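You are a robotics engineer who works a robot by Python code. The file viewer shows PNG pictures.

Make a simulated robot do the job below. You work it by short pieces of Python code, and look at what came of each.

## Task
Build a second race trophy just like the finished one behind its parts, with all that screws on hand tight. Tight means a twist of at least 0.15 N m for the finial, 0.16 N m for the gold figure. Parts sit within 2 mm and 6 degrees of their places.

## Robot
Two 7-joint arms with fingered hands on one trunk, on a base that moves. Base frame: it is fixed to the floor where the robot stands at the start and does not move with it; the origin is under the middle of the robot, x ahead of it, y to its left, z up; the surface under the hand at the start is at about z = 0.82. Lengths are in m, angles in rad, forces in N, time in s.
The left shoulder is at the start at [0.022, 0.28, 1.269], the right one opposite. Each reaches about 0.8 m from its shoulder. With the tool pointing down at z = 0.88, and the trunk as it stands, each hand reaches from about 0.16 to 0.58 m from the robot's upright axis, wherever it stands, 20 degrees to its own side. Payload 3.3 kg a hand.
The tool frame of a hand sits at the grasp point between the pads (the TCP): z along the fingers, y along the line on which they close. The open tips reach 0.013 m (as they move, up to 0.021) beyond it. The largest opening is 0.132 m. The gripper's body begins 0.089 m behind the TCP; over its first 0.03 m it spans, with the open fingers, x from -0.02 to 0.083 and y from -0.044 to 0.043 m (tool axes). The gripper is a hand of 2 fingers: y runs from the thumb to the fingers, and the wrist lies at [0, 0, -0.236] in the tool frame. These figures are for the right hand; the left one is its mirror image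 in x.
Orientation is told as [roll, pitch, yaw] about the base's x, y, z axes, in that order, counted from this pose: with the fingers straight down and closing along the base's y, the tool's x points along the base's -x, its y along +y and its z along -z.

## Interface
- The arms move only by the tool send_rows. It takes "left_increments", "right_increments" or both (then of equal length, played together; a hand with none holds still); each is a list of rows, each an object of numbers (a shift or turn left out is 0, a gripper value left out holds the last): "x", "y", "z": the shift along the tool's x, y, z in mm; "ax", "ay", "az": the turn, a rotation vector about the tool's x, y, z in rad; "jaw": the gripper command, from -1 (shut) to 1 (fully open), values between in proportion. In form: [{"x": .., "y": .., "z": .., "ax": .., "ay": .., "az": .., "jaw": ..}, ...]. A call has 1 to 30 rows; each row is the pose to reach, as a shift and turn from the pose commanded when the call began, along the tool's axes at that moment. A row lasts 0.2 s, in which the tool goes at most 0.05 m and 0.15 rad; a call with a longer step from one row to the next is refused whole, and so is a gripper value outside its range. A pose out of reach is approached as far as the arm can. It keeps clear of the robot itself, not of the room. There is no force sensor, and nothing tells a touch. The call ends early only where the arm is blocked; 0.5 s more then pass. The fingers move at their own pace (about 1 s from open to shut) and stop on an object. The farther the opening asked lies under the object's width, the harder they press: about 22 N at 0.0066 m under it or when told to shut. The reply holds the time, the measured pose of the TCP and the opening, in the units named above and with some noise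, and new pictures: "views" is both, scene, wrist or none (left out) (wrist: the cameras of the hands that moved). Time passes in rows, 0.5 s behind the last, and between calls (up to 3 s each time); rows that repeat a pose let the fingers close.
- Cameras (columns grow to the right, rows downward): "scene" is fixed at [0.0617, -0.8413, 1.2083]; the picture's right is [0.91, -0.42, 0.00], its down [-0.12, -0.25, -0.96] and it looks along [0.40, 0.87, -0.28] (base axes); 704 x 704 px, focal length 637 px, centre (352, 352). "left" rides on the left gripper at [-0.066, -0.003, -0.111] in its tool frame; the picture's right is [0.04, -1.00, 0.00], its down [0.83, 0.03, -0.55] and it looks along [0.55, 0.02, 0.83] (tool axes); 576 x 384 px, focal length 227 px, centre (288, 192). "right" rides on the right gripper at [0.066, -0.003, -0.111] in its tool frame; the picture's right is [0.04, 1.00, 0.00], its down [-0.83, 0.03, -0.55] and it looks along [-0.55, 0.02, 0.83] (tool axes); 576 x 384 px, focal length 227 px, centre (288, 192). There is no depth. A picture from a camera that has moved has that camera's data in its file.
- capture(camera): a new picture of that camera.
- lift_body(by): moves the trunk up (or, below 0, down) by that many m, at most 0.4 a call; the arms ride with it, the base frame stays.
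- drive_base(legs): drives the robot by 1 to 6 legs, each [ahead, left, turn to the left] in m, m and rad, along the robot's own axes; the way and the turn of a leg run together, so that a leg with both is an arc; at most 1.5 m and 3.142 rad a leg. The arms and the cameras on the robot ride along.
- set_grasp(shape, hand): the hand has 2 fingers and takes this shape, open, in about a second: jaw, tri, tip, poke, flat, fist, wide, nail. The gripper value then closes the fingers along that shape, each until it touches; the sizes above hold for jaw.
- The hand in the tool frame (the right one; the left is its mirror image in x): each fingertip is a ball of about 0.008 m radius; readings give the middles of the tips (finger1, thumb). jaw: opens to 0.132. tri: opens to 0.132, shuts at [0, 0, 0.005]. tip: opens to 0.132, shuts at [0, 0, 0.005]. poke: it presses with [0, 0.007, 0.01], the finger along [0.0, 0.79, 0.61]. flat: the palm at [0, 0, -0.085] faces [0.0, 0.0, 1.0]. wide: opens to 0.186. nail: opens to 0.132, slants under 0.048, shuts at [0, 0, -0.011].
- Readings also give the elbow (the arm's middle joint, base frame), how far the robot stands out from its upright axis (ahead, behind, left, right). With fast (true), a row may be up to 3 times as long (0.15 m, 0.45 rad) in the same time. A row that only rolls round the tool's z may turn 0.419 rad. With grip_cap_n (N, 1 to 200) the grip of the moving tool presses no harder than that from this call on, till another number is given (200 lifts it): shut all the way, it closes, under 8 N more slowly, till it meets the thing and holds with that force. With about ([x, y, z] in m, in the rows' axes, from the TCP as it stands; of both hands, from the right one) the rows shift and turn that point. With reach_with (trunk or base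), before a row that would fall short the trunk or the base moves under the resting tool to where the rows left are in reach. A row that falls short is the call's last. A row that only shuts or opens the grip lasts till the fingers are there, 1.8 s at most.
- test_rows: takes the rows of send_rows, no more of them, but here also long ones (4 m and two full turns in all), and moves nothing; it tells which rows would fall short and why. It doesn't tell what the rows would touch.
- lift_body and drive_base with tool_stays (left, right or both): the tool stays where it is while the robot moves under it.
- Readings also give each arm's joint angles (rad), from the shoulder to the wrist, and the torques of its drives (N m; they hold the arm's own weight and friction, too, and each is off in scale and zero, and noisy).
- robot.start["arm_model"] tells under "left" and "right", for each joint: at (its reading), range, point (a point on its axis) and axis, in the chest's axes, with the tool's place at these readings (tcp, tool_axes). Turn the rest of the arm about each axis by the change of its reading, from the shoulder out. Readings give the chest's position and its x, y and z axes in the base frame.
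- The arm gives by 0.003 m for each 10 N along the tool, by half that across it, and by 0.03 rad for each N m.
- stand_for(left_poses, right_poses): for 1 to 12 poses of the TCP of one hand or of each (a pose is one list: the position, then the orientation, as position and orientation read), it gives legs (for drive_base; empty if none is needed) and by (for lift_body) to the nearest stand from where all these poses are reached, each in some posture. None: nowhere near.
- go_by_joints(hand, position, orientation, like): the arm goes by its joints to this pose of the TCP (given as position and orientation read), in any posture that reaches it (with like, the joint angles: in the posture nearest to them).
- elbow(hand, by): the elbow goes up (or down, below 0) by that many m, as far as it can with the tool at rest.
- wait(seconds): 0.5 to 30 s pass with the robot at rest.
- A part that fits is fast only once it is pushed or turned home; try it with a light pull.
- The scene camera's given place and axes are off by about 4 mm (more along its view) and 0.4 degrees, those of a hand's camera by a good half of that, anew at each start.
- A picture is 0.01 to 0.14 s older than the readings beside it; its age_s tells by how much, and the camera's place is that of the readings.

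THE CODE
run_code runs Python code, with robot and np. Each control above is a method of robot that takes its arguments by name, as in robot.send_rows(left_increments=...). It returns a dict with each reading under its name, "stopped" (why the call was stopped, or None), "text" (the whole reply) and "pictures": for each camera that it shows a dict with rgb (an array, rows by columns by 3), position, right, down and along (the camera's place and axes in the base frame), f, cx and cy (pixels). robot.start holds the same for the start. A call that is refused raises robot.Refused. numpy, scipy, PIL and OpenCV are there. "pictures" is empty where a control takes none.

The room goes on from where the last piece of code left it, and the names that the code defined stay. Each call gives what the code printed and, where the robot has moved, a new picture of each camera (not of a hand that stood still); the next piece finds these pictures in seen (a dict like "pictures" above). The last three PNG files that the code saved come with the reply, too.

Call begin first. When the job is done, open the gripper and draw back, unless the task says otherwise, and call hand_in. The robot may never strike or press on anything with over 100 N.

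Request:
begin()

```text
The code runs in /workdir/runs/start0.
time_s: 0.0
left_position: [0.3456, 0.0348, 1.133]
left_orientation: [0.002, 0.002, 0.003]
left_gripper_width: 0.1318
left_shape: jaw
left_fingertips: [[0.0009, 0.0744, 0.0051], [-0.0001, -0.0751, 0.005]]
left_joint angles: [2.208, -0.075, -1.714, 1.491, -1.431, 0.635, -1.576]
left_joint torques: [11.29, 2.83, 4.62, -3.02, 0.1, -0.05, 0.06]
left_elbow: [0.258, 0.2328, 1.4354]
right_position: [0.3695, -0.2939, 1.0654]
right_orientation: [-0.001, 0.002, 0.001]
right_gripper_width: 0.1321
right_shape: jaw
right_fingertips: [[0.0003, 0.0737, 0.0055], [-0.0013, -0.0738, 0.0048]]
right_joint angles: [2.101, 0.71, -1.895, 1.922, -1.461, 0.37, 1.169]
right_joint torques: [12.48, -3.51, 6.54, -2.24, -0.02, -0.2, -0.03]
right_elbow: [0.235, -0.4534, 1.3829]
trunk travel left (down, up): [-0.55, 0.211]
robot x, y, heading: [0.0008, 0.0018, 0.003]
stands out: [0.437, 0.28, 0.334, 0.519]
chest position: [0.0078, -0.0013, 1.2679]
chest axes: [[0.9999, 0.0, -0.0142], [0.0, 1.0, 0.0014], [0.0142, -0.0014, 0.9999]]
at 0 s; pictures: scene, right, left
```

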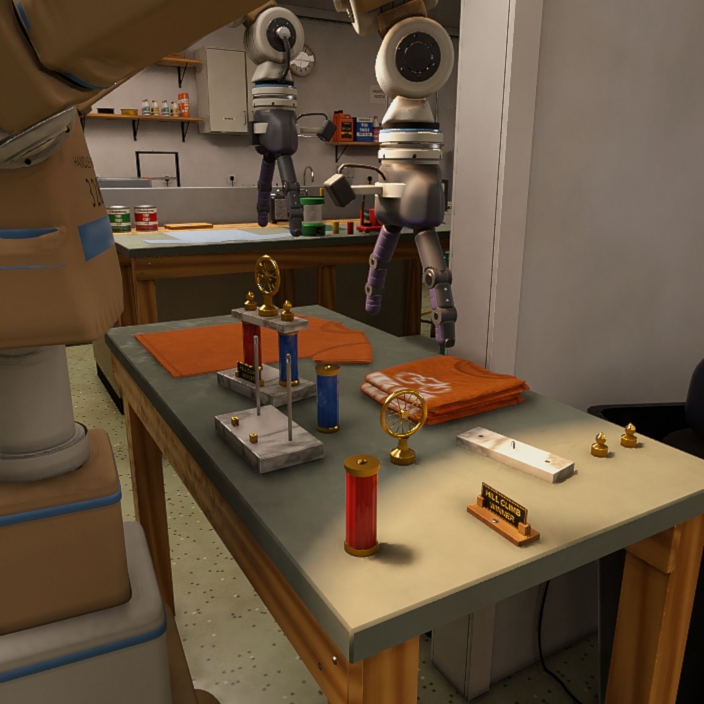

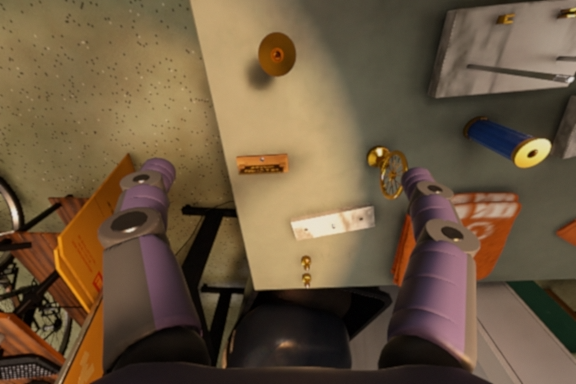

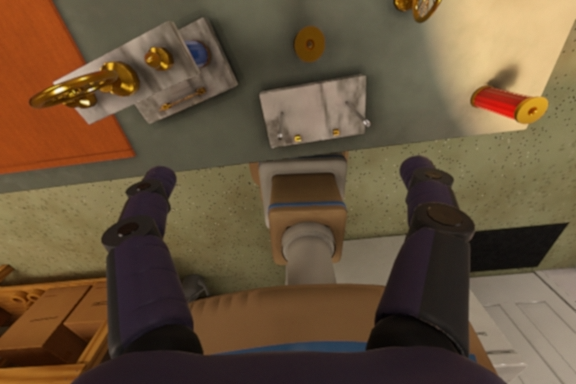

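```python
import numpy as np, cv2
from PIL import Image
st=robot.start
print(st.keys())
for k,v in st['pictures'].items():
    print(k,{a:(np.round(b,4).tolist() if a!='rgb' else b.shape) for a,b in v.items()})
print(st['arm_model'])
def crop(p,box,s,name):
    im=Image.fromarray(np.asarray(p['rgb']).astype(np.uint8)).crop(box)
    im=im.resize((int(im.width*s),int(im.height*s)),Image.BICUBIC); im.save(name)
crop(st['pictures']['scene'],(190,240,450,500),4,'a.png')
crop(st['pictures']['scene'],(330,370,670,580),3.5,'b.png')
crop(st['pictures']['left'],(0,0,400,200),3,'c.png')
```

```text
dict_keys(['stopped', 'text', 'time_s', 'left_position', 'left_orientation', 'left_gripper_width', 'left_shape', 'left_fingertips', 'left_joint angles', 'left_joint torques', 'left_elbow', 'right_position', 'right_orientation', 'right_gripper_width', 'right_shape', 'right_fingertips', 'right_joint angles', 'right_joint torques', 'right_elbow', 'trunk travel left (down, up)', 'robot x, y, heading', 'stands out', 'chest position', 'chest axes', 'pictures', 'arm_model'])
scene {'position': [0.0617, -0.8413, 1.2083], 'right': [0.9091, -0.4166, 0.0], 'down': [-0.1161, -0.2534, -0.9604], 'along': [0.4001, 0.873, -0.2788], 'f': 636.6, 'cx': 352.0, 'cy': 352.0, 'age_s': 0.027, 'rgb': (704, 704, 3)}
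right {'position': [0.3055, -0.2959, 1.1739], 'right': [-0.038, 0.9993, 0.002], 'down': [0.8331, 0.0306, 0.5522], 'along': [0.5517, 0.0226, -0.8337], 'f': 226.9, 'cx': 288.0, 'cy': 192.0, 'age_s': 0.032, 'rgb': (384, 576, 3)}
left {'position': [0.4109, 0.0291, 1.2455], 'right': [-0.0411, -0.9992, -0.0002], 'down': [-0.8325, 0.0341, 0.5529], 'along': [-0.5524, 0.0229, -0.8332], 'f': 226.9, 'cx': 288.0, 'cy': 192.0, 'age_s': 0.021, 'rgb': (384, 576, 3)}
{'left': {'at': [2.20819, -0.07487, -1.71391, 1.49069, -1.431, 0.63547, -1.57621], 'range': [[-1.15192, 2.96706], [-0.40143, 2.56563], [-2.56563, 2.56563], [0.03491, 2.51327], [-1.46608, 1.46608], [-2.00713, 2.00713], [-3.00197, 3.00197]], 'point': [[0.0153, 0.216, 0.0006], [0.0153, 0.282, 0.0005], [0.0851, 0.2756, 0.0526], [0.2488, 0.2325, 0.1698], [0.2891, 0.0367, 0.1654], [0.332, 0.0368, 0.1091], [0.333, 0.0367, 0.0541]], 'axis': [[0.0, -1.0, 0.0014], [-0.598, 0.0012, 0.8015], [-0.7992, 0.074, -0.5964], [0.6004, 0.141, -0.7871], [-0.7946, -0.0053, -0.6071], [-0.0053, 1.0, -0.0018], [-0.0169, 0.0017, 0.9999]], 'slides': [False, False, False, False, False, False, False], 'tcp': [0.336, 0.0364, -0.1272], 'tool_axes': [[-0.9999, 0.0001, -0.0169], [0.0001, 1.0, -0.0017], [0.0169, -0.0017, -0.9999]]}, 'right': {'at': [2.10173, 0.70965, -1.8956, 1.92213, -1.46136, 0.37036, 1.16955], 'range': [[-1.15192, 2.96706], [-0.40143, 2.56563], [-2.56563, 2.56563], [0.03491, 2.51327], [-1.46608, 1.46608], [-2.00713, 2.00713], [-3.00197, 3.00197]], 'point': [[0.0153, -0.2123, 0.0012], [0.0153, -0.2784, 0.0013], [0.0723, -0.3353, 0.0352], [0.225, -0.4476, 0.1153], [0.3337, -0.2799, 0.1068], [0.3584, -0.2901, 0.0412], [0.3593, -0.2902, -0.0138]], 'axis': [[0.0, -1.0, 0.0014], [0.5095, -0.0012, -0.8605], [0.6528, -0.651, 0.3874], [-0.3039, 0.2434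, 0.9211], [0.8517, -0.3638, 0.3772], [0.3912, 0.9203, 0.0044], [0.0168, -0.0023, -0.9999]], 'slides': [False, False, False, False, False, False, False], 'tcp': [0.3624, -0.2906, -0.1951], 'tool_axes': [[-0.9999, 0.0007, -0.0168], [0.0007, 1.0, -0.0023], [0.0168, -0.0023, -0.9999]]}}
at 0 s; pictures: a.png, b.png, c.png
```

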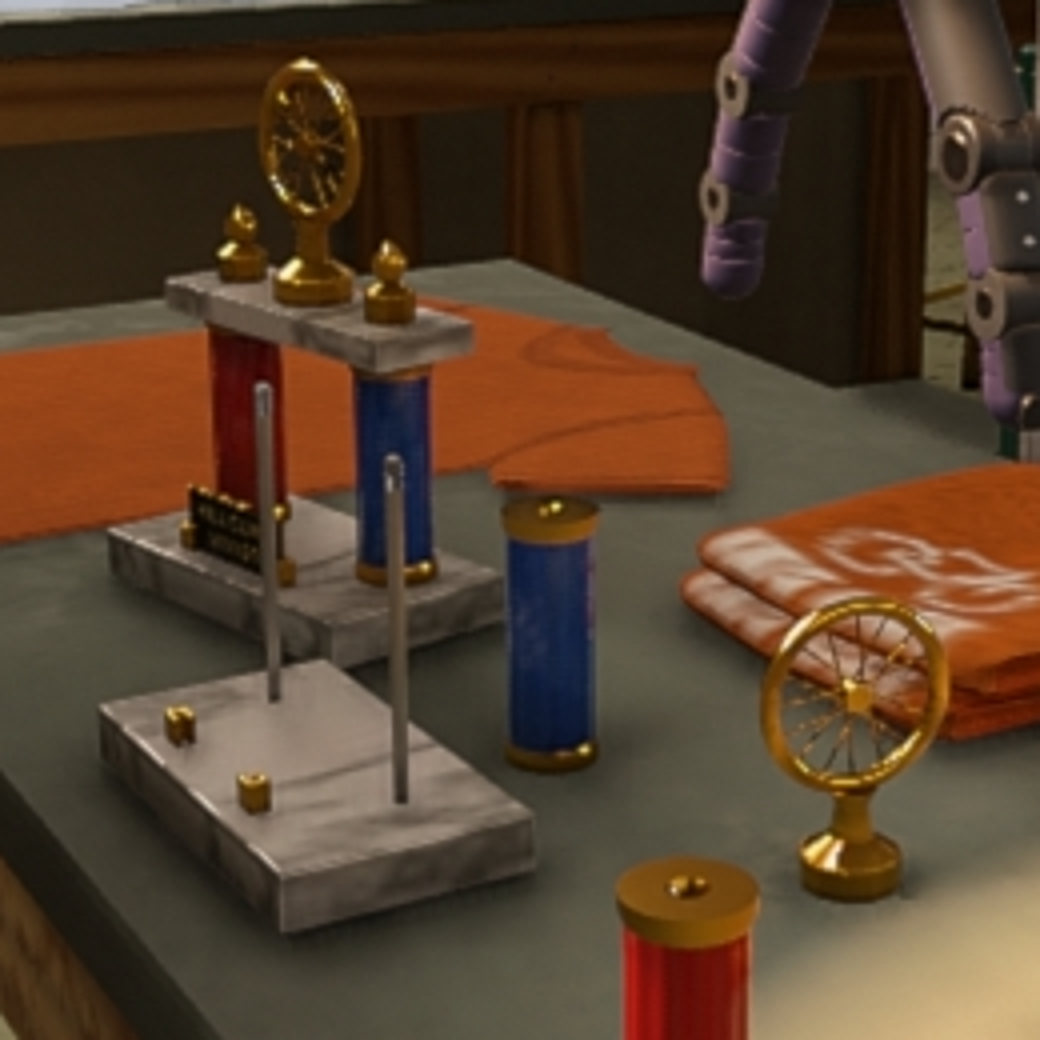

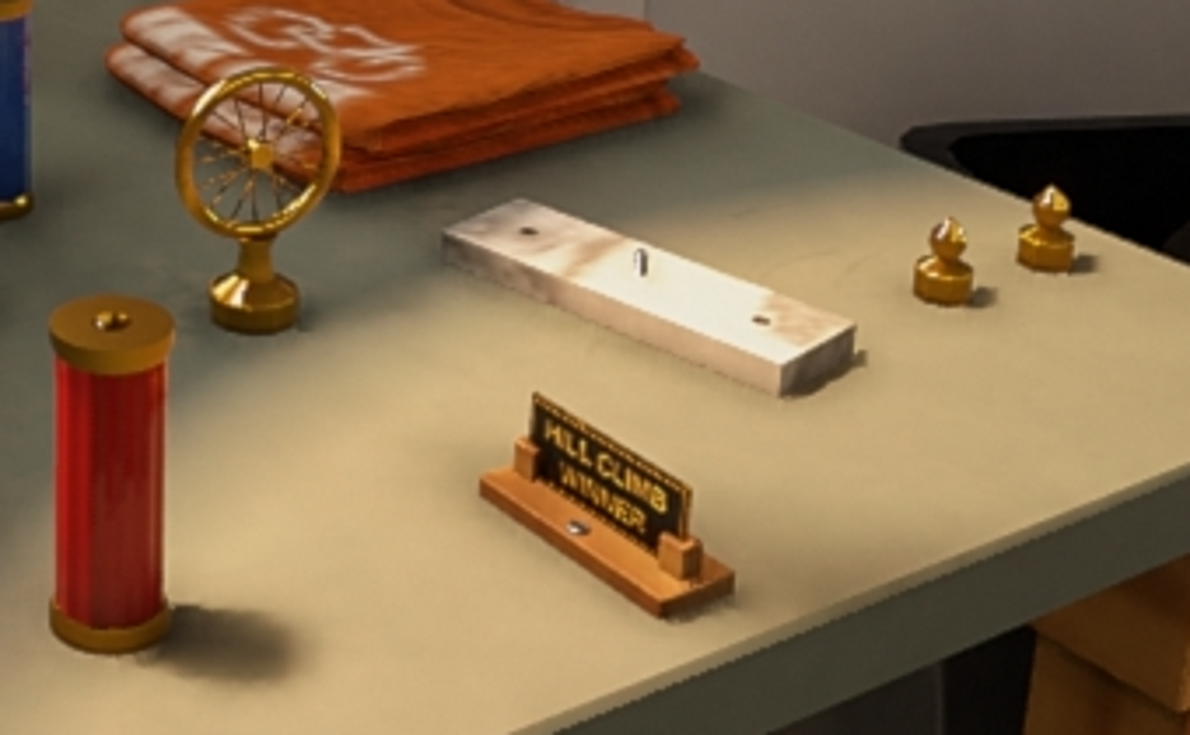

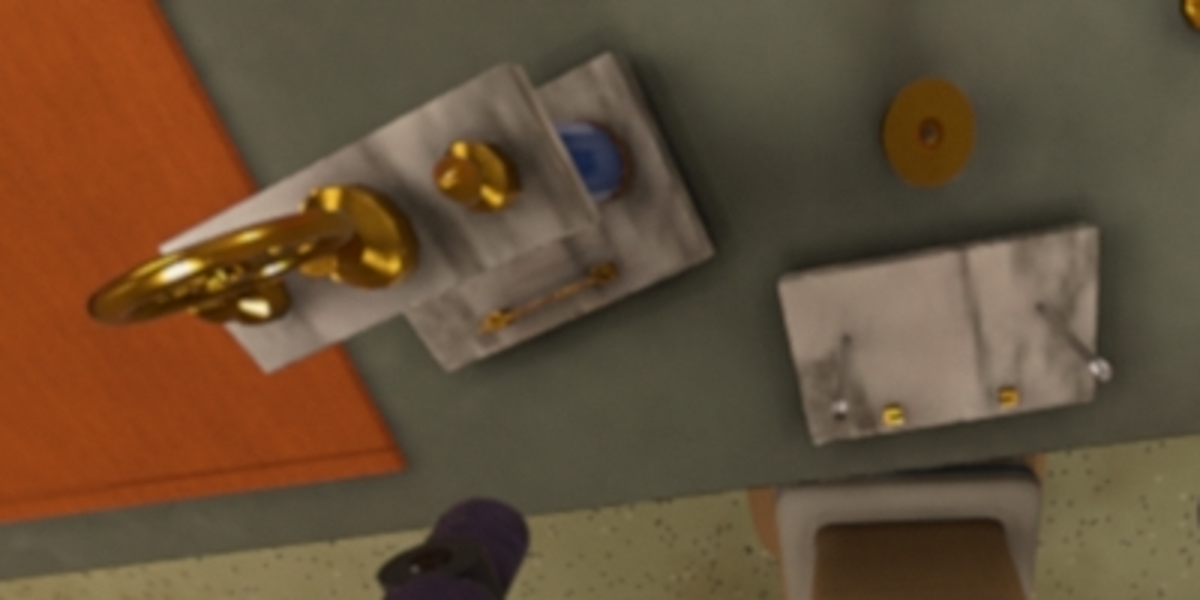

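```python
from scipy.spatial.transform import Rotation as Rot
np.set_printoptions(precision=4,suppress=True,linewidth=160)
def ray(p,u,v):
    d=np.array(p['along'])+np.array(p['right'])*(u-p['cx'])/p['f']+np.array(p['down'])*(v-p['cy'])/p['f']
    return np.array(p['position'],float),d/np.linalg.norm(d)
def onz(p,u,v,z):
    o,d=ray(p,u,v); return o+d*(z-o[2])/d[2]
def proj(p,X):
    X=np.asarray(X,float)-np.array(p['position']); z=X@np.array(p['along'])
    return np.stack([p['cx']+p['f']*(X@np.array(p['right']))/z,p['cy']+p['f']*(X@np.array(p['down']))/z],-1)
def tri(obs):
    A=np.zeros((3,3));b=np.zeros(3)
    for p,u,v in obs:
        o,d=ray(p,u,v);M=np.eye(3)-np.outer(d,d);A+=M;b+=M@o
    X=np.linalg.solve(A,b)
    return X,[np.round(proj(p,X)-[u,v],1).tolist() for p,u,v in obs]
S,L,Rr=[st['pictures'][k] for k in('scene','left','right')]
print('red top',tri([(S,362,462),(Rr,277,54),(L,533,109)]))
print('blue top',tri([(S,327.7,367),(Rr,533,152),(L,310,44)]))
print('rod R top',tri([(S,288.5,355),(Rr,567,78),(L,366.5,123)]))
print('rod L top',tri([(S,255.7,336),(L,280,136)]))
print('rod R bot',tri([(S,290.2,440.5),(Rr,469,66),(L,346.5,101.5)]))
print('rod L bot',tri([(S,258.5,415),(L,282,112)]))
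print('plate stud',tri([(S,513,446),(Rr,333,227)]))
print('fin1',tri([(S,601,433),(Rr,306,261)]))
print('fin2',tri([(S,630.5,423.5),(Rr,307,279)]))
print('wheel hub',tri([(S,404,414),(Rr,394,174)]))
print('plaque top mid',tri([(S,504.7,494.5),(Rr,263,166)]))
print('base corner FR top',tri([(S,260.5,459),(L,364,133),(Rr,447,11)]))
print('base corner FL top',tri([(S,215,417),(L,272,147)]))
print('base corner BR top',tri([(S,323.5,443),(L,366,75.5),(Rr,436,97)]))
print('base corner BL top',tri([(S,270.5,405),(L,260,93)]))
print('ref wheel hub',tri([(S,267,276),(L,72,93)]))
print('ref fin R top',tri([(S,287.5,301),(L,150,59)]))
for n,(u,v) in dict(tc=(352,630),).items(): print(n,onz(S,u,v,.82))
```

```text
red top (array([ 0.3175, -0.3065,  0.9194]), [[-0.4, -0.1], [-1.0, 2.2], [-1.1, 1.0]])
blue top (array([0.4068, 0.0029, 0.9202]), [[-1.0, 0.1], [-1.4, 1.5], [-0.0, 0.5]])
rod R top (array([ 0.3232, -0.0642,  0.9667]), [[-0.9, 0.6], [-0.5, 2.1], [0.4, 0.3]])
rod L top (array([0.3117, 0.0435, 0.9689]), [[0.5, 0.2], [-0.2, 0.5]])
rod R bot (array([ 0.3228, -0.0649,  0.8446]), [[-0.2, -0.4], [-1.0, 0.3], [-0.3, 0.1]])
rod L bot (array([0.3102, 0.0437, 0.8443]), [[0.1, 0.1], [-0.0, 0.1]])
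plate stud (array([ 0.6069, -0.1939,  0.8361]), [[1.1, -0.7], [0.3, -0.9]])
fin1 (array([ 0.7082, -0.243 ,  0.8498]), [[-4.4, 4.0], [-1.0, 3.7]])
fin2 (array([ 0.7727, -0.2351,  0.8491]), [[-4.1, 4.3], [-0.9, 3.7]])
wheel hub (array([ 0.4609, -0.1362,  0.8858]), [[-1.1, 0.4], [-0.6, 1.0]])
plaque top mid (array([ 0.4761, -0.331 ,  0.8551]), [[-5.5, 2.6], [-1.6, 3.9]])
base corner FR top (array([ 0.2677, -0.1071,  0.8413]), [[0.0, 2.9], [2.1, -0.9], [5.9, -1.3]])
base corner FL top (array([0.2477, 0.0658, 0.8437]), [[-0.3, -0.1], [0.1, -0.3]])
base corner BR top (array([ 0.3611, -0.092 ,  0.8445]), [[-0.6, -0.3], [-0.2, -0.1], [-0.8, 0.3]])
base corner BL top (array([0.3411, 0.0786, 0.8434]), [[0.6, 0.2], [-0.2, 0.6]])
ref wheel hub (array([0.3832, 0.2215, 1.0278]), [[-1.6, -0.6], [0.5, -3.4]])
ref fin R top (array([0.4023, 0.1631, 0.9916]), [[-0.0, 0.0], [-0.0, -0.1]])
tc [ 0.256  -0.4173  0.82  ]
at 0 s; pictures: none, as the robot has not moved
```

```python
import datetime,time
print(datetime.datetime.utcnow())
R0=np.diag([-1.,1,-1])
def rpy2R(o): return Rot.from_euler('xyz',o).as_matrix()@R0
def R2rpy(R): return Rot.from_matrix(R@R0).as_euler('xyz')
for i in range(5):
    r=robot.capture(camera='right')
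    p=r['pictures']['right']
    if i==0: print(r['text'])
    if 'right_position' in r:
        R=rpy2R(r['right_orientation']);t=np.array(r['right_position'])
        print(r['time_s'],t,r['right_orientation'],R.T@(np.array(p['position'])-t),R.T@np.array(p['along']),R.T@np.array(p['right']))
    else: print(p['position'],p['along'])
for P in ([0.77,-0.235,0.835],[0.70,-0.24,0.835],[0.607,-0.194,0.83],[0.46,-0.136,0.85],[0.32,-0.064,1.08]):
    print(P,robot.stand_for(right_poses=[P+[0,0,0]])['text'])
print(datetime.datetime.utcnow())
```

```text
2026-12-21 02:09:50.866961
taken
[ 0.3055 -0.2959  1.1739] [ 0.5517  0.0226 -0.8337]
[ 0.3055 -0.2959  1.1739] [ 0.5517  0.0226 -0.8337]
[ 0.3055 -0.2959  1.1739] [ 0.5517  0.0226 -0.8337]
[ 0.3055 -0.2959  1.1739] [ 0.5517  0.0226 -0.8337]
[ 0.3055 -0.2959  1.1739] [ 0.5517  0.0226 -0.8337]
[0.77, -0.235, 0.835] legs: [[0.075, -0.075, 0.0], [0.0, 0.0, 1.047]]
by: -0.1
[0.7, -0.24, 0.835] legs: [[0.075, 0.0, 0.0], [0.0, 0.0, 0.524]]
by: -0.2
[0.607, -0.194, 0.83] legs: [[0.075, 0.0, 0.0], [0.0, 0.0, 0.262]]
by: -0.1
[0.46, -0.136, 0.85] legs: []
by: -0.2
[0.32, -0.064, 1.08] legs: []
by: 0.0
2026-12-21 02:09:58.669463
at 0 s; pictures: scene
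```

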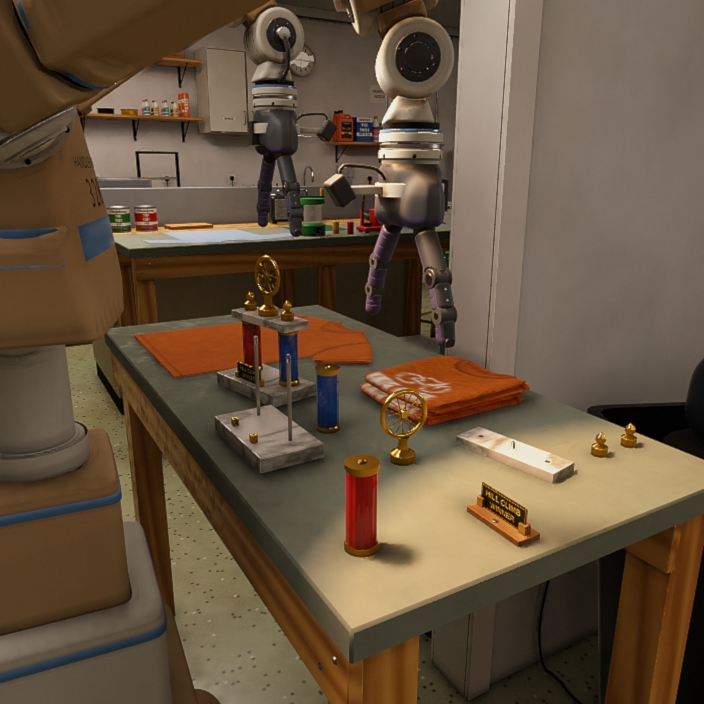

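```python
rs=[]
for i in range(6):
    r=robot.wait(seconds=0.5); rs.append(r)
    p=robot.capture(camera='right')['pictures']['right']
    R=rpy2R(r['right_orientation']);t=np.array(r['right_position'])
    print(r['time_s'],t,r['right_orientation'],r['right_gripper_width'],R.T@(np.array(p['position'])-t),R.T@np.array(p['along']),R.T@np.array(p['right']), r['robot x, y, heading'])
print(r['text'])
print(np.std([r['right_joint torques'] for r in rs],0),np.std([r['right_joint angles'] for r in rs],0))
```

```text
0.5 [ 0.3692 -0.2939  1.0656] [0.001, 0.002, 0.001] 0.1321 [ 0.0641 -0.0019 -0.1084] [-0.5528  0.0221  0.833 ] [ 0.0369  0.9993 -0.002 ] [0.0008, 0.0018, 0.003]
1.0 [ 0.3693 -0.2935  1.0653] [0.001, 0.002, 0.001] 0.1321 [ 0.0641 -0.0019 -0.1085] [-0.5526  0.022   0.8331] [ 0.0371  0.9993 -0.0019] [0.0008, 0.0018, 0.003]
1.5 [ 0.3693 -0.2935  1.0653] [0.001, 0.002, 0.001] 0.1321 [ 0.0641 -0.0019 -0.1085] [-0.5526  0.022   0.8331] [ 0.037   0.9993 -0.0019] [0.0008, 0.0018, 0.003]
2.0 [ 0.3693 -0.2935  1.0653] [0.001, 0.002, 0.001] 0.1321 [ 0.0641 -0.0019 -0.1085] [-0.5526  0.022   0.8331] [ 0.037   0.9993 -0.0019] [0.0008, 0.0018, 0.003]
2.5 [ 0.3693 -0.2935  1.0653] [0.001, 0.002, 0.001] 0.1321 [ 0.0641 -0.0019 -0.1085] [-0.5526  0.022   0.8331] [ 0.037   0.9993 -0.0019] [0.0008, 0.0018, 0.003]
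3.1 [ 0.3693 -0.2935  1.0653] [0.001, 0.002, 0.001] 0.1321 [ 0.0641 -0.0019 -0.1085] [-0.5526  0.022   0.8331] [ 0.037   0.9993 -0.0019] [0.0008, 0.0018, 0.003]
time_s: 3.1
left_position: [0.3457, 0.0352, 1.1329]
left_orientation: [0.002, 0.002, 0.003]
left_gripper_width: 0.1318
left_shape: jaw
left_fingertips: [[0.0009, 0.0744, 0.0051], [-0.0001, -0.0751, 0.005]]
left_joint angles: [2.208, -0.075, -1.716, 1.489, -1.431, 0.637, -1.58]
left_joint torques: [10.99, 2.86, 4.44, -2.83, 0.11, -0.04, 0.02]
left_elbow: [0.258, 0.2328, 1.4354]
right_position: [0.3693, -0.2935, 1.0653]
right_orientation: [0.001, 0.002, 0.001]
right_gripper_width: 0.1321
right_shape: jaw
right_fingertips: [[0.0003, 0.0737, 0.0055], [-0.0013, -0.0738, 0.0048]]
right_joint angles: [2.101, 0.71, -1.895, 1.922, -1.461, 0.372, 1.169]
right_joint torques: [12.43, -3.5, 6.47, -2.27, -0.02, -0.21, -0.06]
right_elbow: [0.2323, -0.45, 1.3782]
trunk travel left (down, up): [-0.55, 0.211]
robot x, y, heading: [0.0008, 0.0018, 0.003]
stands out: [0.437, 0.28, 0.334, 0.519]
chest position: [0.0078, -0.0013, 1.2679]
chest axes: [[0.9999, 0.0, -0.0142], [0.0, 1.0, 0.0014], [0.0142, -0.0014, 0.9999]]
[0.1434 0.2553 0.0743 0.0866 0.0422 0.034  0.0183] [0.     0.     0.     0.0004 0.0007 0.     0.    ]
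at 3 s; pictures: scene
```

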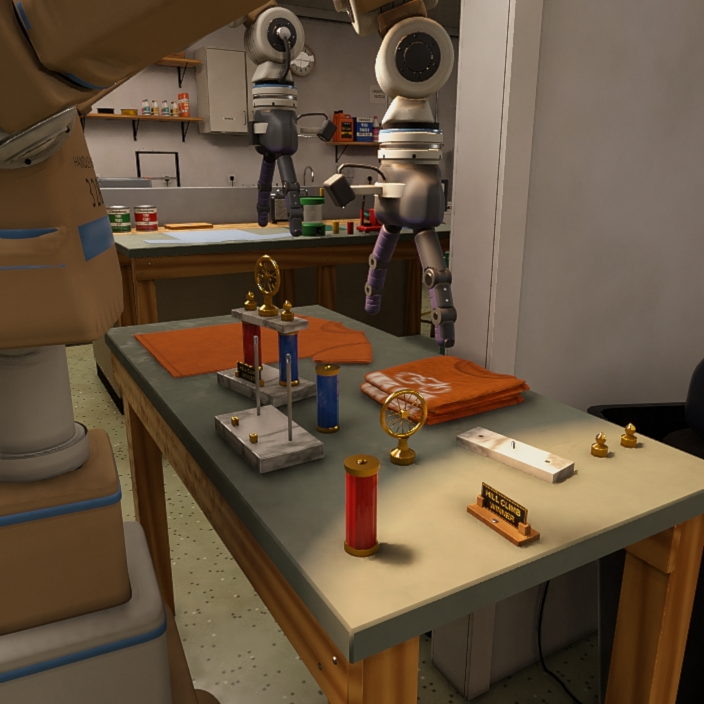

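```python
from scipy.spatial.transform import Slerp
last=r
cmd={h:(np.array(r[h+'_position']),rpy2R([0,0,0])) for h in('left','right')}
cmd['left']=(np.array(r['left_position']),rpy2R(r['left_orientation']))
cmd['right']=(np.array(r['right_position']),rpy2R(r['right_orientation']))
def meas(h,r=None):
    r=r or last
    return np.array(r[h+'_position']),rpy2R(r[h+'_orientation'])
def sync(h): cmd[h]=meas(h)
def mkrow(h,t,R,jaw=None):
    t0,Rc=cmd[h]; d=Rc.T@(np.asarray(t)-t0)*1000; a=Rot.from_matrix(Rc.T@R).as_rotvec()
    row=dict(x=float(d[0]),y=float(d[1]),z=float(d[2]),ax=float(a[0]),ay=float(a[1]),az=float(a[2]))
    if jaw is not None: row['jaw']=float(jaw)
    return row
def status(h,r=None):
    r=r or last
    t,R=meas(h,r); e=(t-cmd[h][0])*1000; a=Rot.from_matrix(R@cmd[h][1].T).as_rotvec()
    print(f"{h} t={r['time_s']} pos{t} rpy{np.array(r[h+'_orientation'])} w={r[h+'_gripper_width']} err_mm{np.round(e,1)} err_rad{np.round(a,3)} q{np.round(r[h+'_joint angles'],2)} tq{r[h+'_joint torques']}", ('STOP '+str(r['stopped'])) if r['stopped'] else '')
def sendposes(h,poses,jaw=None,quiet=False,**kw):
    global last
    for i in range(0,len(poses),30):
        ch=poses[i:i+30]
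        rows=[mkrow(h,t,R,jaw) for t,R in ch]
        r=robot.send_rows(**{h+'_increments':rows},**kw); last=r
        cmd[h]=(np.array(ch[-1][0],float),ch[-1][1])
        t,R=meas(h)
        bad=r['stopped'] or np.linalg.norm(t-cmd[h][0])>0.01 or Rot.from_matrix(R@cmd[h][1].T).magnitude()>0.06
        if bad:
            status(h); print(r['text']); sync(h); raise RuntimeError('move fell short')
    if not quiet: status(h)
    return r
def path(h,t,R,step=0.025,rstep=0.12,start=None):
    t0,Rc=start or cmd[h]; t=np.asarray(t,float)
    rv=Rot.from_matrix(R@Rc.T).as_rotvec()
    n=int(max(1,np.ceil(np.linalg.norm(t-t0)/step),np.ceil(np.linalg.norm(rv)/rstep)))
    return [(t0+(t-t0)*k/n,Rot.from_rotvec(rv*k/n).as_matrix()@Rc) for k in range(1,n+1)]
def move(h,t=None,o=None,jaw=None,step=0.025,rstep=0.12,hold=1,quiet=False,**kw):
    t=cmd[h][0] if t is None else t
    R=cmd[h][1] if o is None else (o if np.ndim(o)==2 else rpy2R(o))
    ps=path(h,t,R,step,rstep); ps+= [ps[-1]]*hold
    return sendposes(h,ps,jaw,quiet,**kw)
def rel(h,d,**kw): return move(h,cmd[h][0]+np.array(d),**kw)
def test(h,t,o):
    R=o if np.ndim(o)==2 else rpy2R(o)
    ps=path(h,t,R,0.05,0.2)[:30]
    return robot.test_rows(**{h+'_increments':[mkrow(h,a,b) for a,b in ps]})['text']
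pics={}
def snap(c,name=None):
    p=robot.capture(camera=c)['pictures'][c]
    p=dict(p); p['cam']=c
    if c!='scene': p['tool']=meas(c)
    if name: pics[name]=p
    return p
print(test('left',[0.33,0.12,1.15],[0,0,1.5]))
move('left',[0.33,0.12,1.15],[0,0,1.5])
print(test('left',[0.28,0.17,1.13],[0,0,3.0]))
```

```text
every row is in reach
left fingertips at the last pose, as now bent (base frame): [[0.254, 0.125, 1.147], [0.403, 0.114, 1.147]]
left t=6.8 pos[0.3282 0.1203 1.1522] rpy[ 0.002 -0.002  1.497] w=0.1318 err_mm[-1.8  0.3  2.2] err_rad[ 0.002  0.002 -0.003] q[ 2.4   0.22 -1.87  1.87 -1.22  0.73  0.02] tq[9.98, 0.83, 4.16, -3.77, 0.06, -0.04, 0.07] 
every row is in reach
left fingertips at the last pose, as now bent (base frame): [[0.268, 0.096, 1.127], [0.289, 0.244, 1.127]]
at 7 s; pictures: scene, left
```

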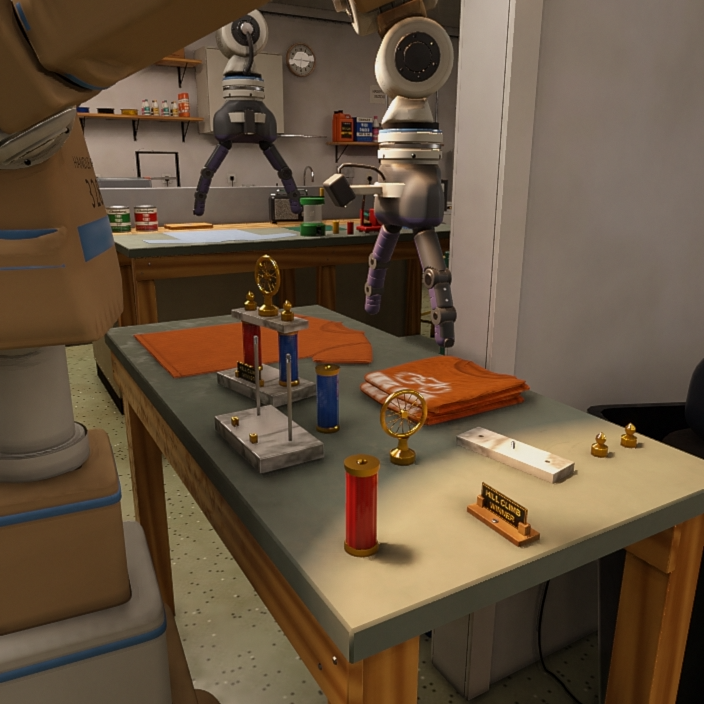

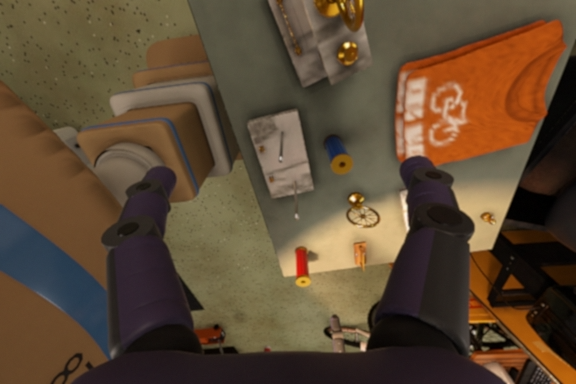

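```python
pics['L1']=dict(seen['left'],cam='left',tool=meas('left'))
pics['L0']=dict(L,cam='left');pics['R0']=dict(Rr,cam='right');pics['S0']=dict(S,cam='scene')
move('left',[0.28,0.17,1.13],[0,0,3.0]); snap('left','L2')
move('left',[0.26,0.18,1.08],[0,0,3.3]); snap('left','L3')
move('left',[0.26,0.18,1.0],[0,0,3.4]); snap('left','L4')
crop(pics['L3'],(130,0,450,300),3.2,'a.png');crop(pics['L4'],(130,0,450,330),3.2,'b.png')
```

```text
left t=10.0 pos[0.2785 0.1703 1.132 ] rpy[0.    0.002 2.999] w=0.1318 err_mm[-1.5  0.3  2. ] err_rad[-0.    -0.002 -0.001] q[ 2.35  0.44 -1.74  2.22 -1.26  0.65  1.69] tq[8.78, -1.28, 4.24, -3.44, 0.04, 0.06, -0.03] 
left t=11.2 pos[0.2573 0.18   1.0814] rpy[ 0.007  0.004 -2.987] w=0.1318 err_mm[-2.7  0.   1.4] err_rad[-0.006 -0.005 -0.004] q[ 2.25  0.47 -1.76  2.41 -1.19  0.47  2.13] tq[9.24, -0.57, 4.17, -2.97, 0.06, 0.07, 0.0] 
left t=12.7 pos[0.2582 0.1796 1.0027] rpy[ 0.004  0.001 -2.884] w=0.1318 err_mm[-1.8 -0.4  2.7] err_rad[-0.004 -0.002 -0.001] q[ 2.04  0.4  -1.91  2.41 -1.16  0.16  2.23] tq[10.04, -0.12, 4.4, -1.76, 0.1, 0.07, -0.01]
at 13 s; pictures: scene, left, a.png, b.png
```

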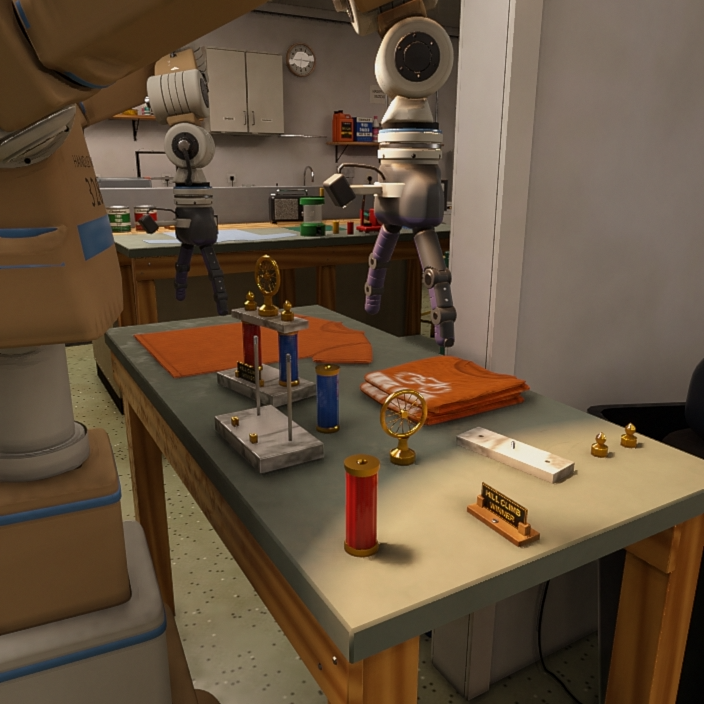

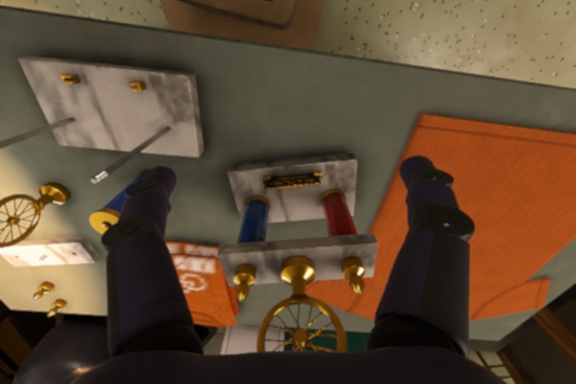

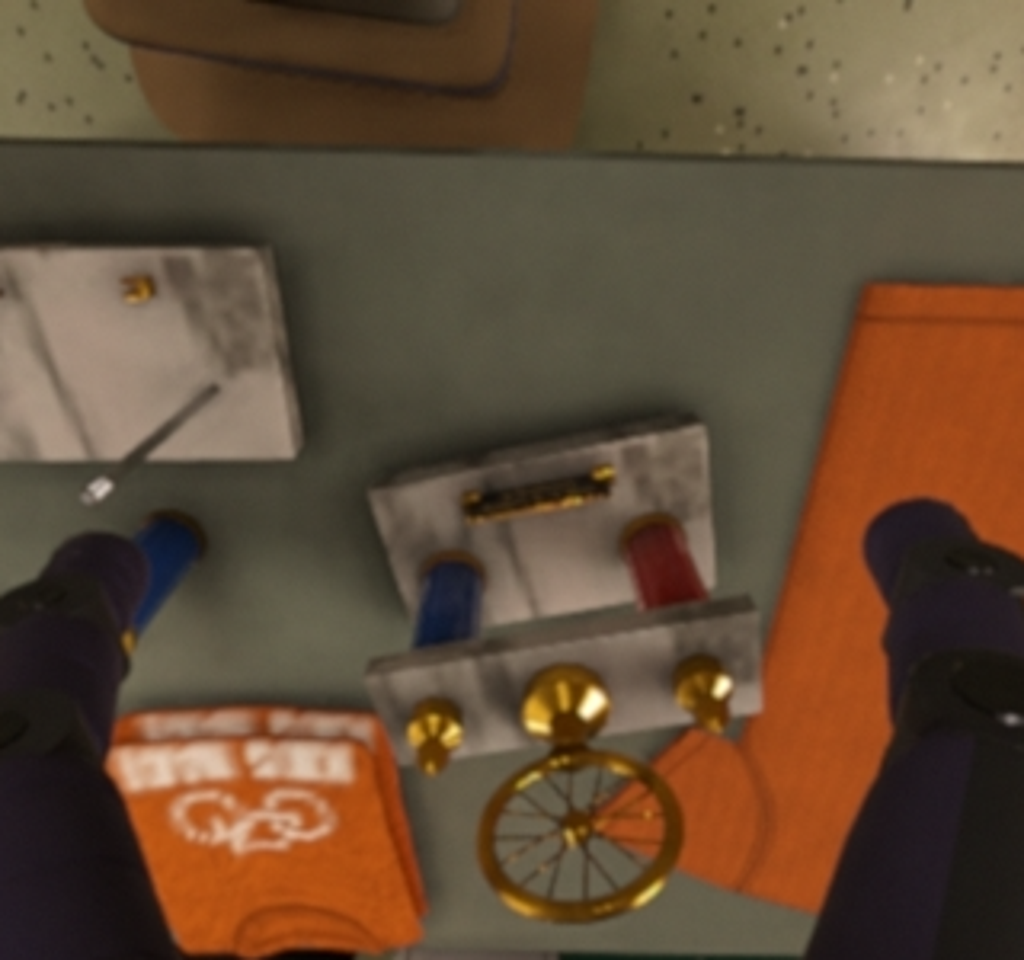

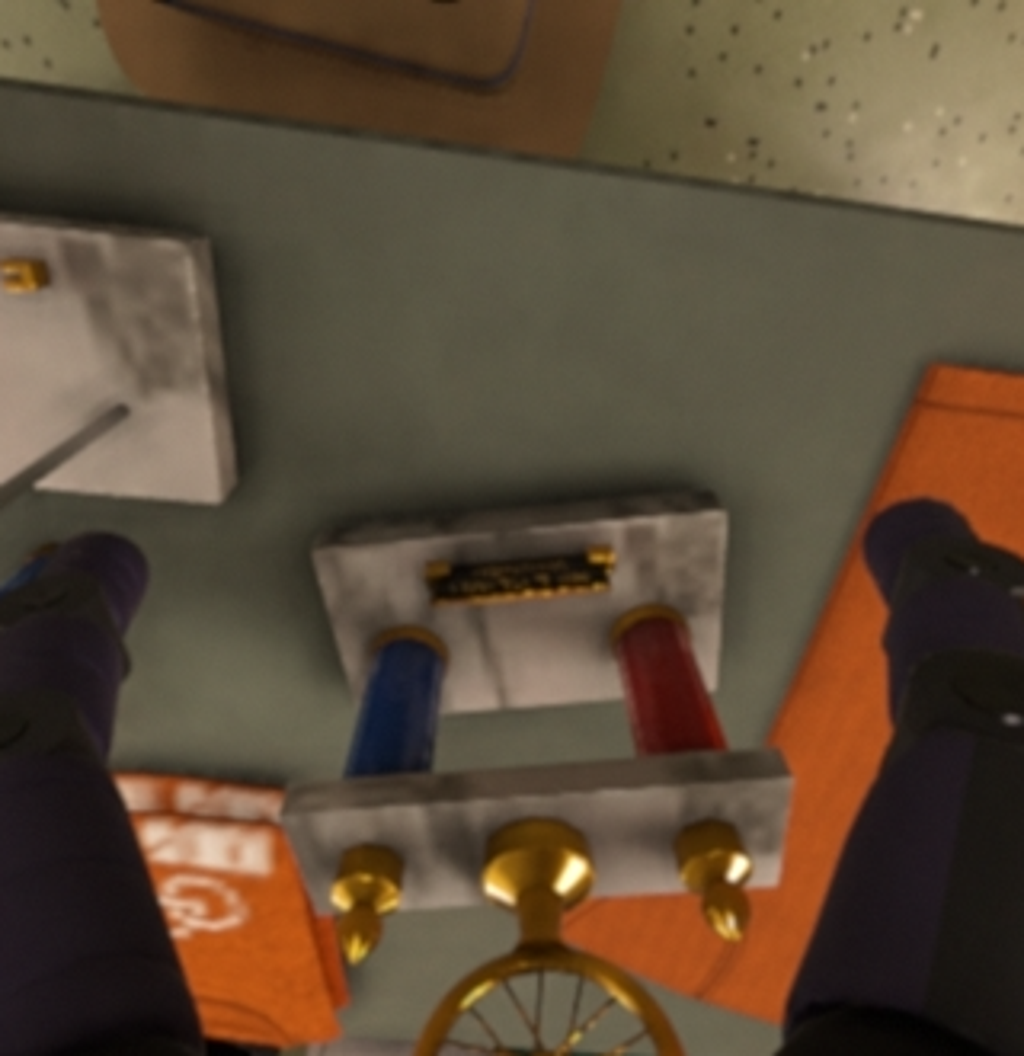

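```python
move('left',[0.26,0.16,1.06],[0,0,3.2])
move('left',[0.28,0.0,1.02],[0,0,3.2]); snap('left','L5')
move('left',[0.32,0.0,1.02],[0,0,2.4]); snap('left','L6')
move('left',[0.33,0.02,1.02],[0,0,1.57]); snap('left','L7')
move('left',[0.36,0.0,1.02],[0,0,0.8]); snap('left','L8')
move('left',[0.38,-0.01,1.02],[0,0,0.0]); snap('left','L9')
def sheet(names,fn,cols=2,s=1.0):
    ims=[Image.fromarray(np.asarray(pics[n]['rgb']).astype(np.uint8)) for n in names]
    w,h=int(ims[0].width*s),int(ims[0].height*s); rows=(len(ims)+cols-1)//cols
    o=Image.new('RGB',(w*cols,h*rows))
    for i,im in enumerate(ims): o.paste(im.resize((w,h),Image.BICUBIC),(w*(i%cols),h*(i//cols)))
    o.save(fn)
sheet(['L5','L6','L7','L8'],'a.png')
```

```text
left t=13.7 pos[0.2572 0.1585 1.0618] rpy[ 0.005  0.003 -3.088] w=0.1318 err_mm[-2.8 -1.5  1.8] err_rad[-0.005 -0.003 -0.005] q[ 2.18  0.38 -1.77  2.38 -1.18  0.4   2.08] tq[8.7, -0.71, 4.15, -2.7, 0.02, -0.03, 0.03] 
left t=15.7 pos[0.2788 0.0006 1.0229] rpy[ 0.003  0.001 -3.088] w=0.1318 err_mm[-1.2  0.6  2.9] err_rad[-0.003 -0.001 -0.005] q[ 2.07 -0.18 -1.82  1.81 -1.13  0.38  2.08] tq[9.65, 2.94, 5.22, -2.27, 0.14, -0.06, 0.06] 
left t=17.5 pos[ 0.3189 -0.0023  1.0222] rpy[0.001 0.    2.397] w=0.1318 err_mm[-1.1 -2.3  2.2] err_rad[-0.001  0.001 -0.003] q[ 2.12 -0.21 -1.97  1.66 -1.    0.48  1.16] tq[11.31, 3.54, 4.46, -2.43, 0.13, -0.06, -0.02] 
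left t=19.6 pos[0.3289 0.0184 1.0207] rpy[0.003 0.001 1.568] w=0.1318 err_mm[-1.1 -1.6  0.7] err_rad[-0.001  0.003 -0.002] q[ 2.22 -0.19 -2.12  1.73 -0.8   0.52  0.38] tq[10.48, 3.78, 3.8, -3.21, 0.07, 0.01, 0.06] 
left t=22.2 pos[ 0.3568 -0.0006  1.022 ] rpy[0.    0.    0.794] w=0.1318 err_mm[-3.2 -0.6  2. ] err_rad[ 0.    -0.    -0.006] q[ 2.08 -0.23 -2.02  1.48 -1.04  0.53 -0.6 ] tq[11.94, 3.35, 4.55, -2.77, 0.04, -0.07, 0.05] 
left t=24.7 pos[ 0.3777 -0.0109  1.0214] rpy[ 0.004  0.002 -0.004] w=0.1318 err_mm[-2.3 -0.9  1.4] err_rad[ 0.004  0.002 -0.004] q[ 1.97 -0.28 -1.93  1.25 -1.24  0.5  -1.6 ] tq[12.52, 2.06, 4.58, -2.43, -0.05, -0.04, 0.1]
at 25 s; pictures: scene, left, a.png
```

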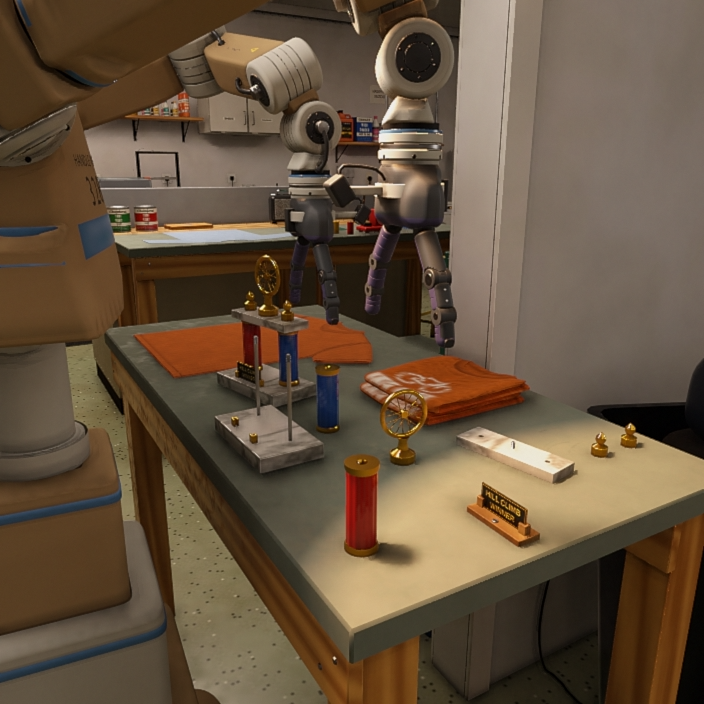

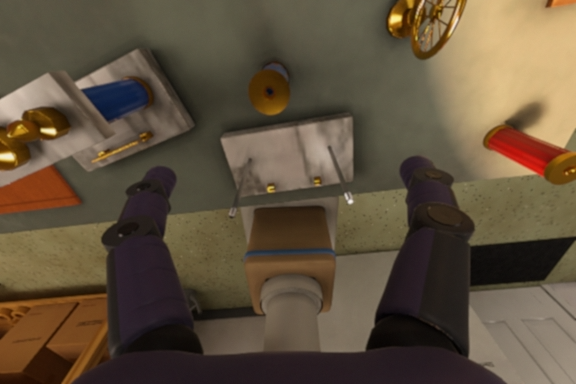

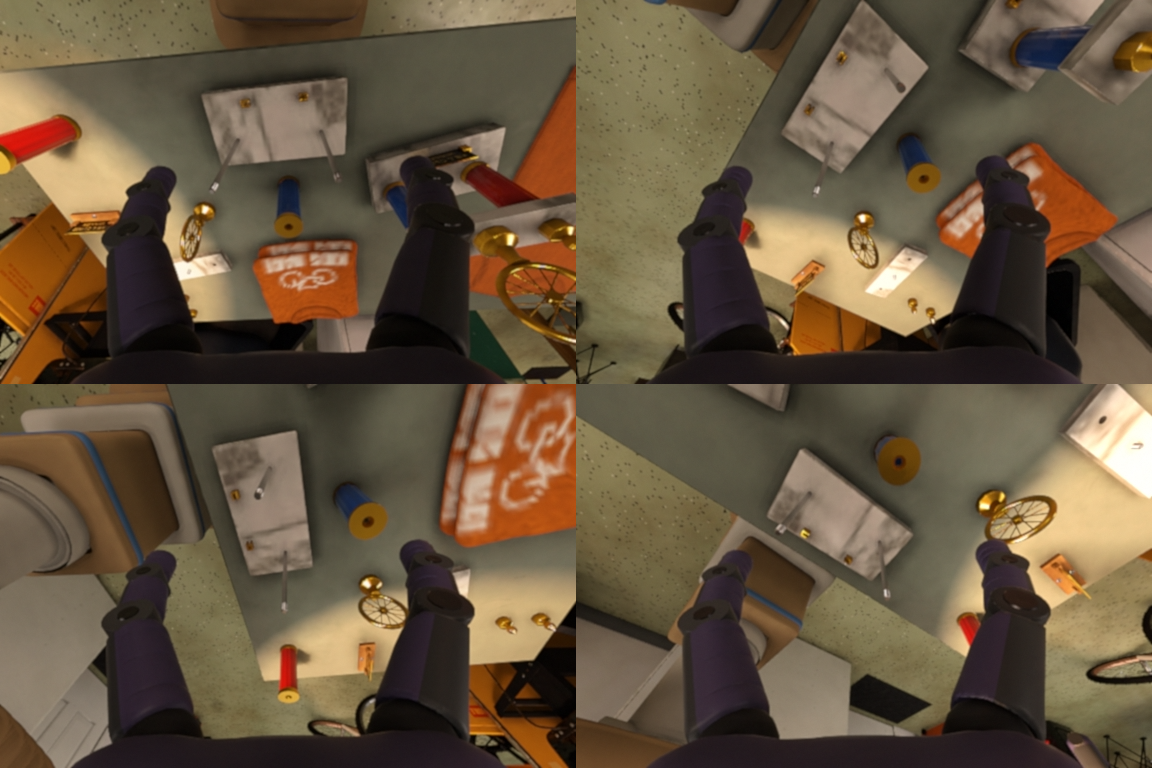

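```python
move('left',[0.36,0.0,1.15],[0,0,0.0])
move('left',[0.30,0.30,1.15],[0,0,1.5])
move('right',[0.33,-0.2,1.04],[0,0,0]); snap('right','R1')
move('right',[0.29,-0.02,1.02],[0,0,0]); snap('right','R2')
move('right',[0.31,-0.03,1.02],[0,0,0.8]); snap('right','R3')
move('right',[0.33,-0.04,1.02],[0,0,1.57]); snap('right','R4')
move('right',[0.36,-0.03,1.02],[0,0,2.4]); snap('right','R5')
move('right',[0.37,-0.03,1.02],[0,0,3.1]); snap('right','R6')
sheet(['R1','R2','R3','R4','R5','R6'],'a.png')
```

```text
left t=26.0 pos[ 0.3643 -0.0046  1.1088] rpy[-0.002 -0.004 -0.004] w=0.1318 err_mm[  4.3  -4.6 -41.2] err_rad[-0.002 -0.004 -0.004] q[ 2.17 -0.23 -1.82  1.28 -1.37  0.65 -1.64] tq[11.68, 3.48, 4.27, -3.16, -0.04, 0.05, 0.01] 
time_s: 26.0
left_position: [0.3643, -0.0046, 1.1088]
left_orientation: [-0.002, -0.004, -0.004]
left_gripper_width: 0.1318
left_shape: jaw
left_fingertips: [[0.0009, 0.0744, 0.0051], [-0.0001, -0.0751, 0.005]]
left_joint angles: [2.171, -0.234, -1.817, 1.278, -1.367, 0.651, -1.635]
left_joint torques: [11.68, 3.48, 4.27, -3.16, -0.04, 0.05, 0.01]
left_elbow: [0.2592, 0.184, 1.4183]
left hand out of reach, approached as far as the arm can: row 5 (row 5: the arm would meet the robot's body; short by 0.022 m and 0.0 rad)
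right_position: [0.3699, -0.2943, 1.0649]
right_orientation: [0.001, 0.002, 0.001]
right_gripper_width: 0.1321
right_shape: jaw
right_fingertips: [[0.0003, 0.0737, 0.0055], [-0.0013, -0.0738, 0.0048]]
right_joint angles: [2.101, 0.709, -1.894, 1.922, -1.463, 0.372, 1.171]
right_joint torques: [12.38, -2.83, 6.42, -2.15, 0.0, -0.22, -0.04]
right_elbow: [0.2318, -0.4538, 1.3775]
left joints allow a turn about the tool's z of: [0.0, -4.712]
trunk travel left (down, up): [-0.55, 0.211]
robot x, y, heading: [0.0008, 0.0018, 0.003]
stands out: [0.455, 0.28, 0.341, 0.519]
chest position: [0.0058, -0.0025, 1.268]
chest axes: [[0.9999, 0.0, -0.0142], [0.0, 1.0, 0.0017], [0.0142, -0.0017, 0.9999]]
Traceback (most recent call last):
  File "code8", line 2, in <module>
    move('left',[0.36,0.0,1.15],[0,0,0.0])
    ~~~~^^^^^^^^^^^^^^^^^^^^^^^^^^^^^^^^^^
  File "code5", line 42, in move
    return sendposes(h,ps,jaw,quiet,**kw)
  File "code5", line 30, in sendposes
    status(h); print(r['text']); sync(h); raise RuntimeError('move fell short')
                                          ^^^^^^^^^^^^^^^^^^^^^^^^^^^^^^^^^^^^^
RuntimeError: move fell short
at 26 s; pictures: scene, left
```

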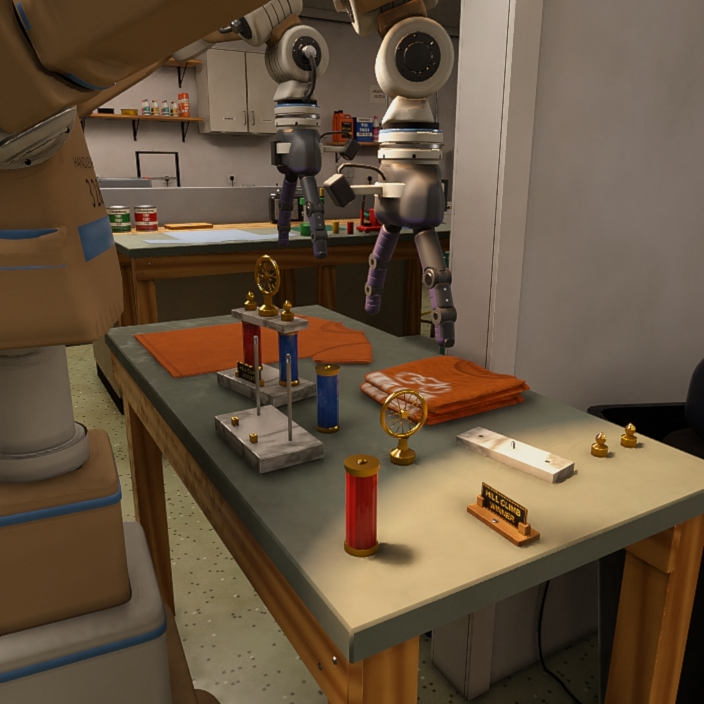

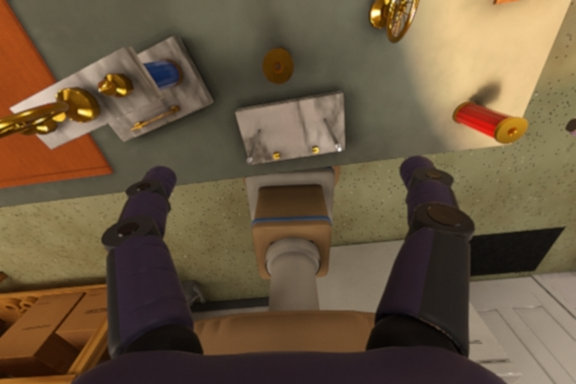

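```python
move('left',[0.34,0.06,1.13],[0,0,0.3])
move('left',[0.33,0.12,1.15],[0,0,1.0])
move('left',[0.30,0.32,1.15],[0,0,1.5])
move('right',[0.33,-0.2,1.04],[0,0,0]); snap('right','R1')
move('right',[0.29,-0.02,1.02],[0,0,0]); snap('right','R2')
move('right',[0.31,-0.03,1.02],[0,0,0.8]); snap('right','R3')
move('right',[0.33,-0.04,1.02],[0,0,1.57]); snap('right','R4')
move('right',[0.36,-0.03,1.02],[0,0,2.4]); snap('right','R5')
move('right',[0.37,-0.03,1.02],[0,0,3.1]); snap('right','R6')
sheet(['R1','R2','R3','R4','R5','R6'],'a.png')
```

```text
left t=26.9 pos[0.3394 0.0601 1.128 ] rpy[-0.003  0.     0.302] w=0.1318 err_mm[-0.6  0.1 -2. ] err_rad[-0.003 -0.001  0.002] q[ 2.26  0.02 -1.78  1.66 -1.31  0.65 -1.19] tq[10.76, 2.0, 4.18, -3.43, -0.01, -0.03, 0.02] 
left t=28.8 pos[0.3296 0.1205 1.15  ] rpy[0.006 0.    1.001] w=0.1318 err_mm[-0.4  0.5  0. ] err_rad[0.003 0.005 0.001] q[ 2.39  0.21 -1.87  1.86 -1.22  0.72 -0.49] tq[10.48, 1.65, 4.15, -3.31, 0.0, -0.13, 0.1] 
left t=31.8 pos[0.2996 0.3213 1.1508] rpy[0.004 0.    1.504] w=0.1318 err_mm[-0.4  1.3  0.8] err_rad[0.    0.004 0.004] q[ 2.67  0.78 -2.21  2.17 -1.35  0.7  -0.42] tq[7.19, -5.3, 4.5, -3.36, 0.03, 0.03, 0.03] 
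right t=34.2 pos[ 0.3308 -0.1992  1.0426] rpy[-0.001  0.002 -0.001] w=0.1321 err_mm[0.8 0.8 2.6] err_rad[-0.001  0.002 -0.001] q[ 2.13  0.47 -1.95  2.1  -1.22  0.35  1.61] tq[12.56, -0.8, 6.01, -2.24, -0.06, -0.14, -0.07] 
right t=36.4 pos[ 0.2903 -0.0177  1.0241] rpy[-0.003  0.002 -0.001] w=0.1321 err_mm[0.3 2.3 4.1] err_rad[-0.003  0.002 -0.001] q[ 2.04 -0.12 -1.82  1.82 -1.16  0.37  1.96] tq[11.54, 2.38, 6.34, -2.43, 0.09, -0.28, 0.01] 
right t=38.3 pos[ 0.3109 -0.0295  1.0221] rpy[-0.001  0.004  0.797] w=0.1321 err_mm[0.9 0.5 2.1] err_rad[-0.004  0.002 -0.003] q[ 2.11 -0.11 -1.94  1.8  -1.04  0.42  1.12] tq[11.89, 3.76, 5.89, -2.5, -0.11, -0.31, 0.0] 
right t=40.3 pos[ 0.3308 -0.0392  1.0203] rpy[0.    0.006 1.571] w=0.1321 err_mm[0.8 0.8 0.3] err_rad[-0.006  0.     0.001] q[ 2.18 -0.12 -2.08  1.76 -0.9   0.48  0.32] tq[11.83, 4.3, 4.71, -2.73, -0.04, -0.32, -0.01] 
right t=42.3 pos[ 0.3605 -0.0294  1.0209] rpy[0.002 0.002 2.394] w=0.1321 err_mm[0.5 0.6 0.9] err_rad[-0.003 -0.    -0.006] q[ 2.18 -0.18 -2.16  1.61 -0.84  0.56 -0.58] tq[13.3, 4.79, 4.6, -3.0, -0.07, -0.31, 0.01] 
right t=43.9 pos[ 0.3714 -0.0275  1.0205] rpy[0.002 0.    3.098] w=0.1321 err_mm[1.4 2.5 0.5] err_rad[-0.002  0.    -0.002] q[ 2.17 -0.19 -2.18  1.55 -0.85  0.59 -1.32] tq[12.82, 4.78, 4.63, -3.31, -0.08, -0.34, -0.07]
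at 44 s; pictures: scene, right, left, a.png
```

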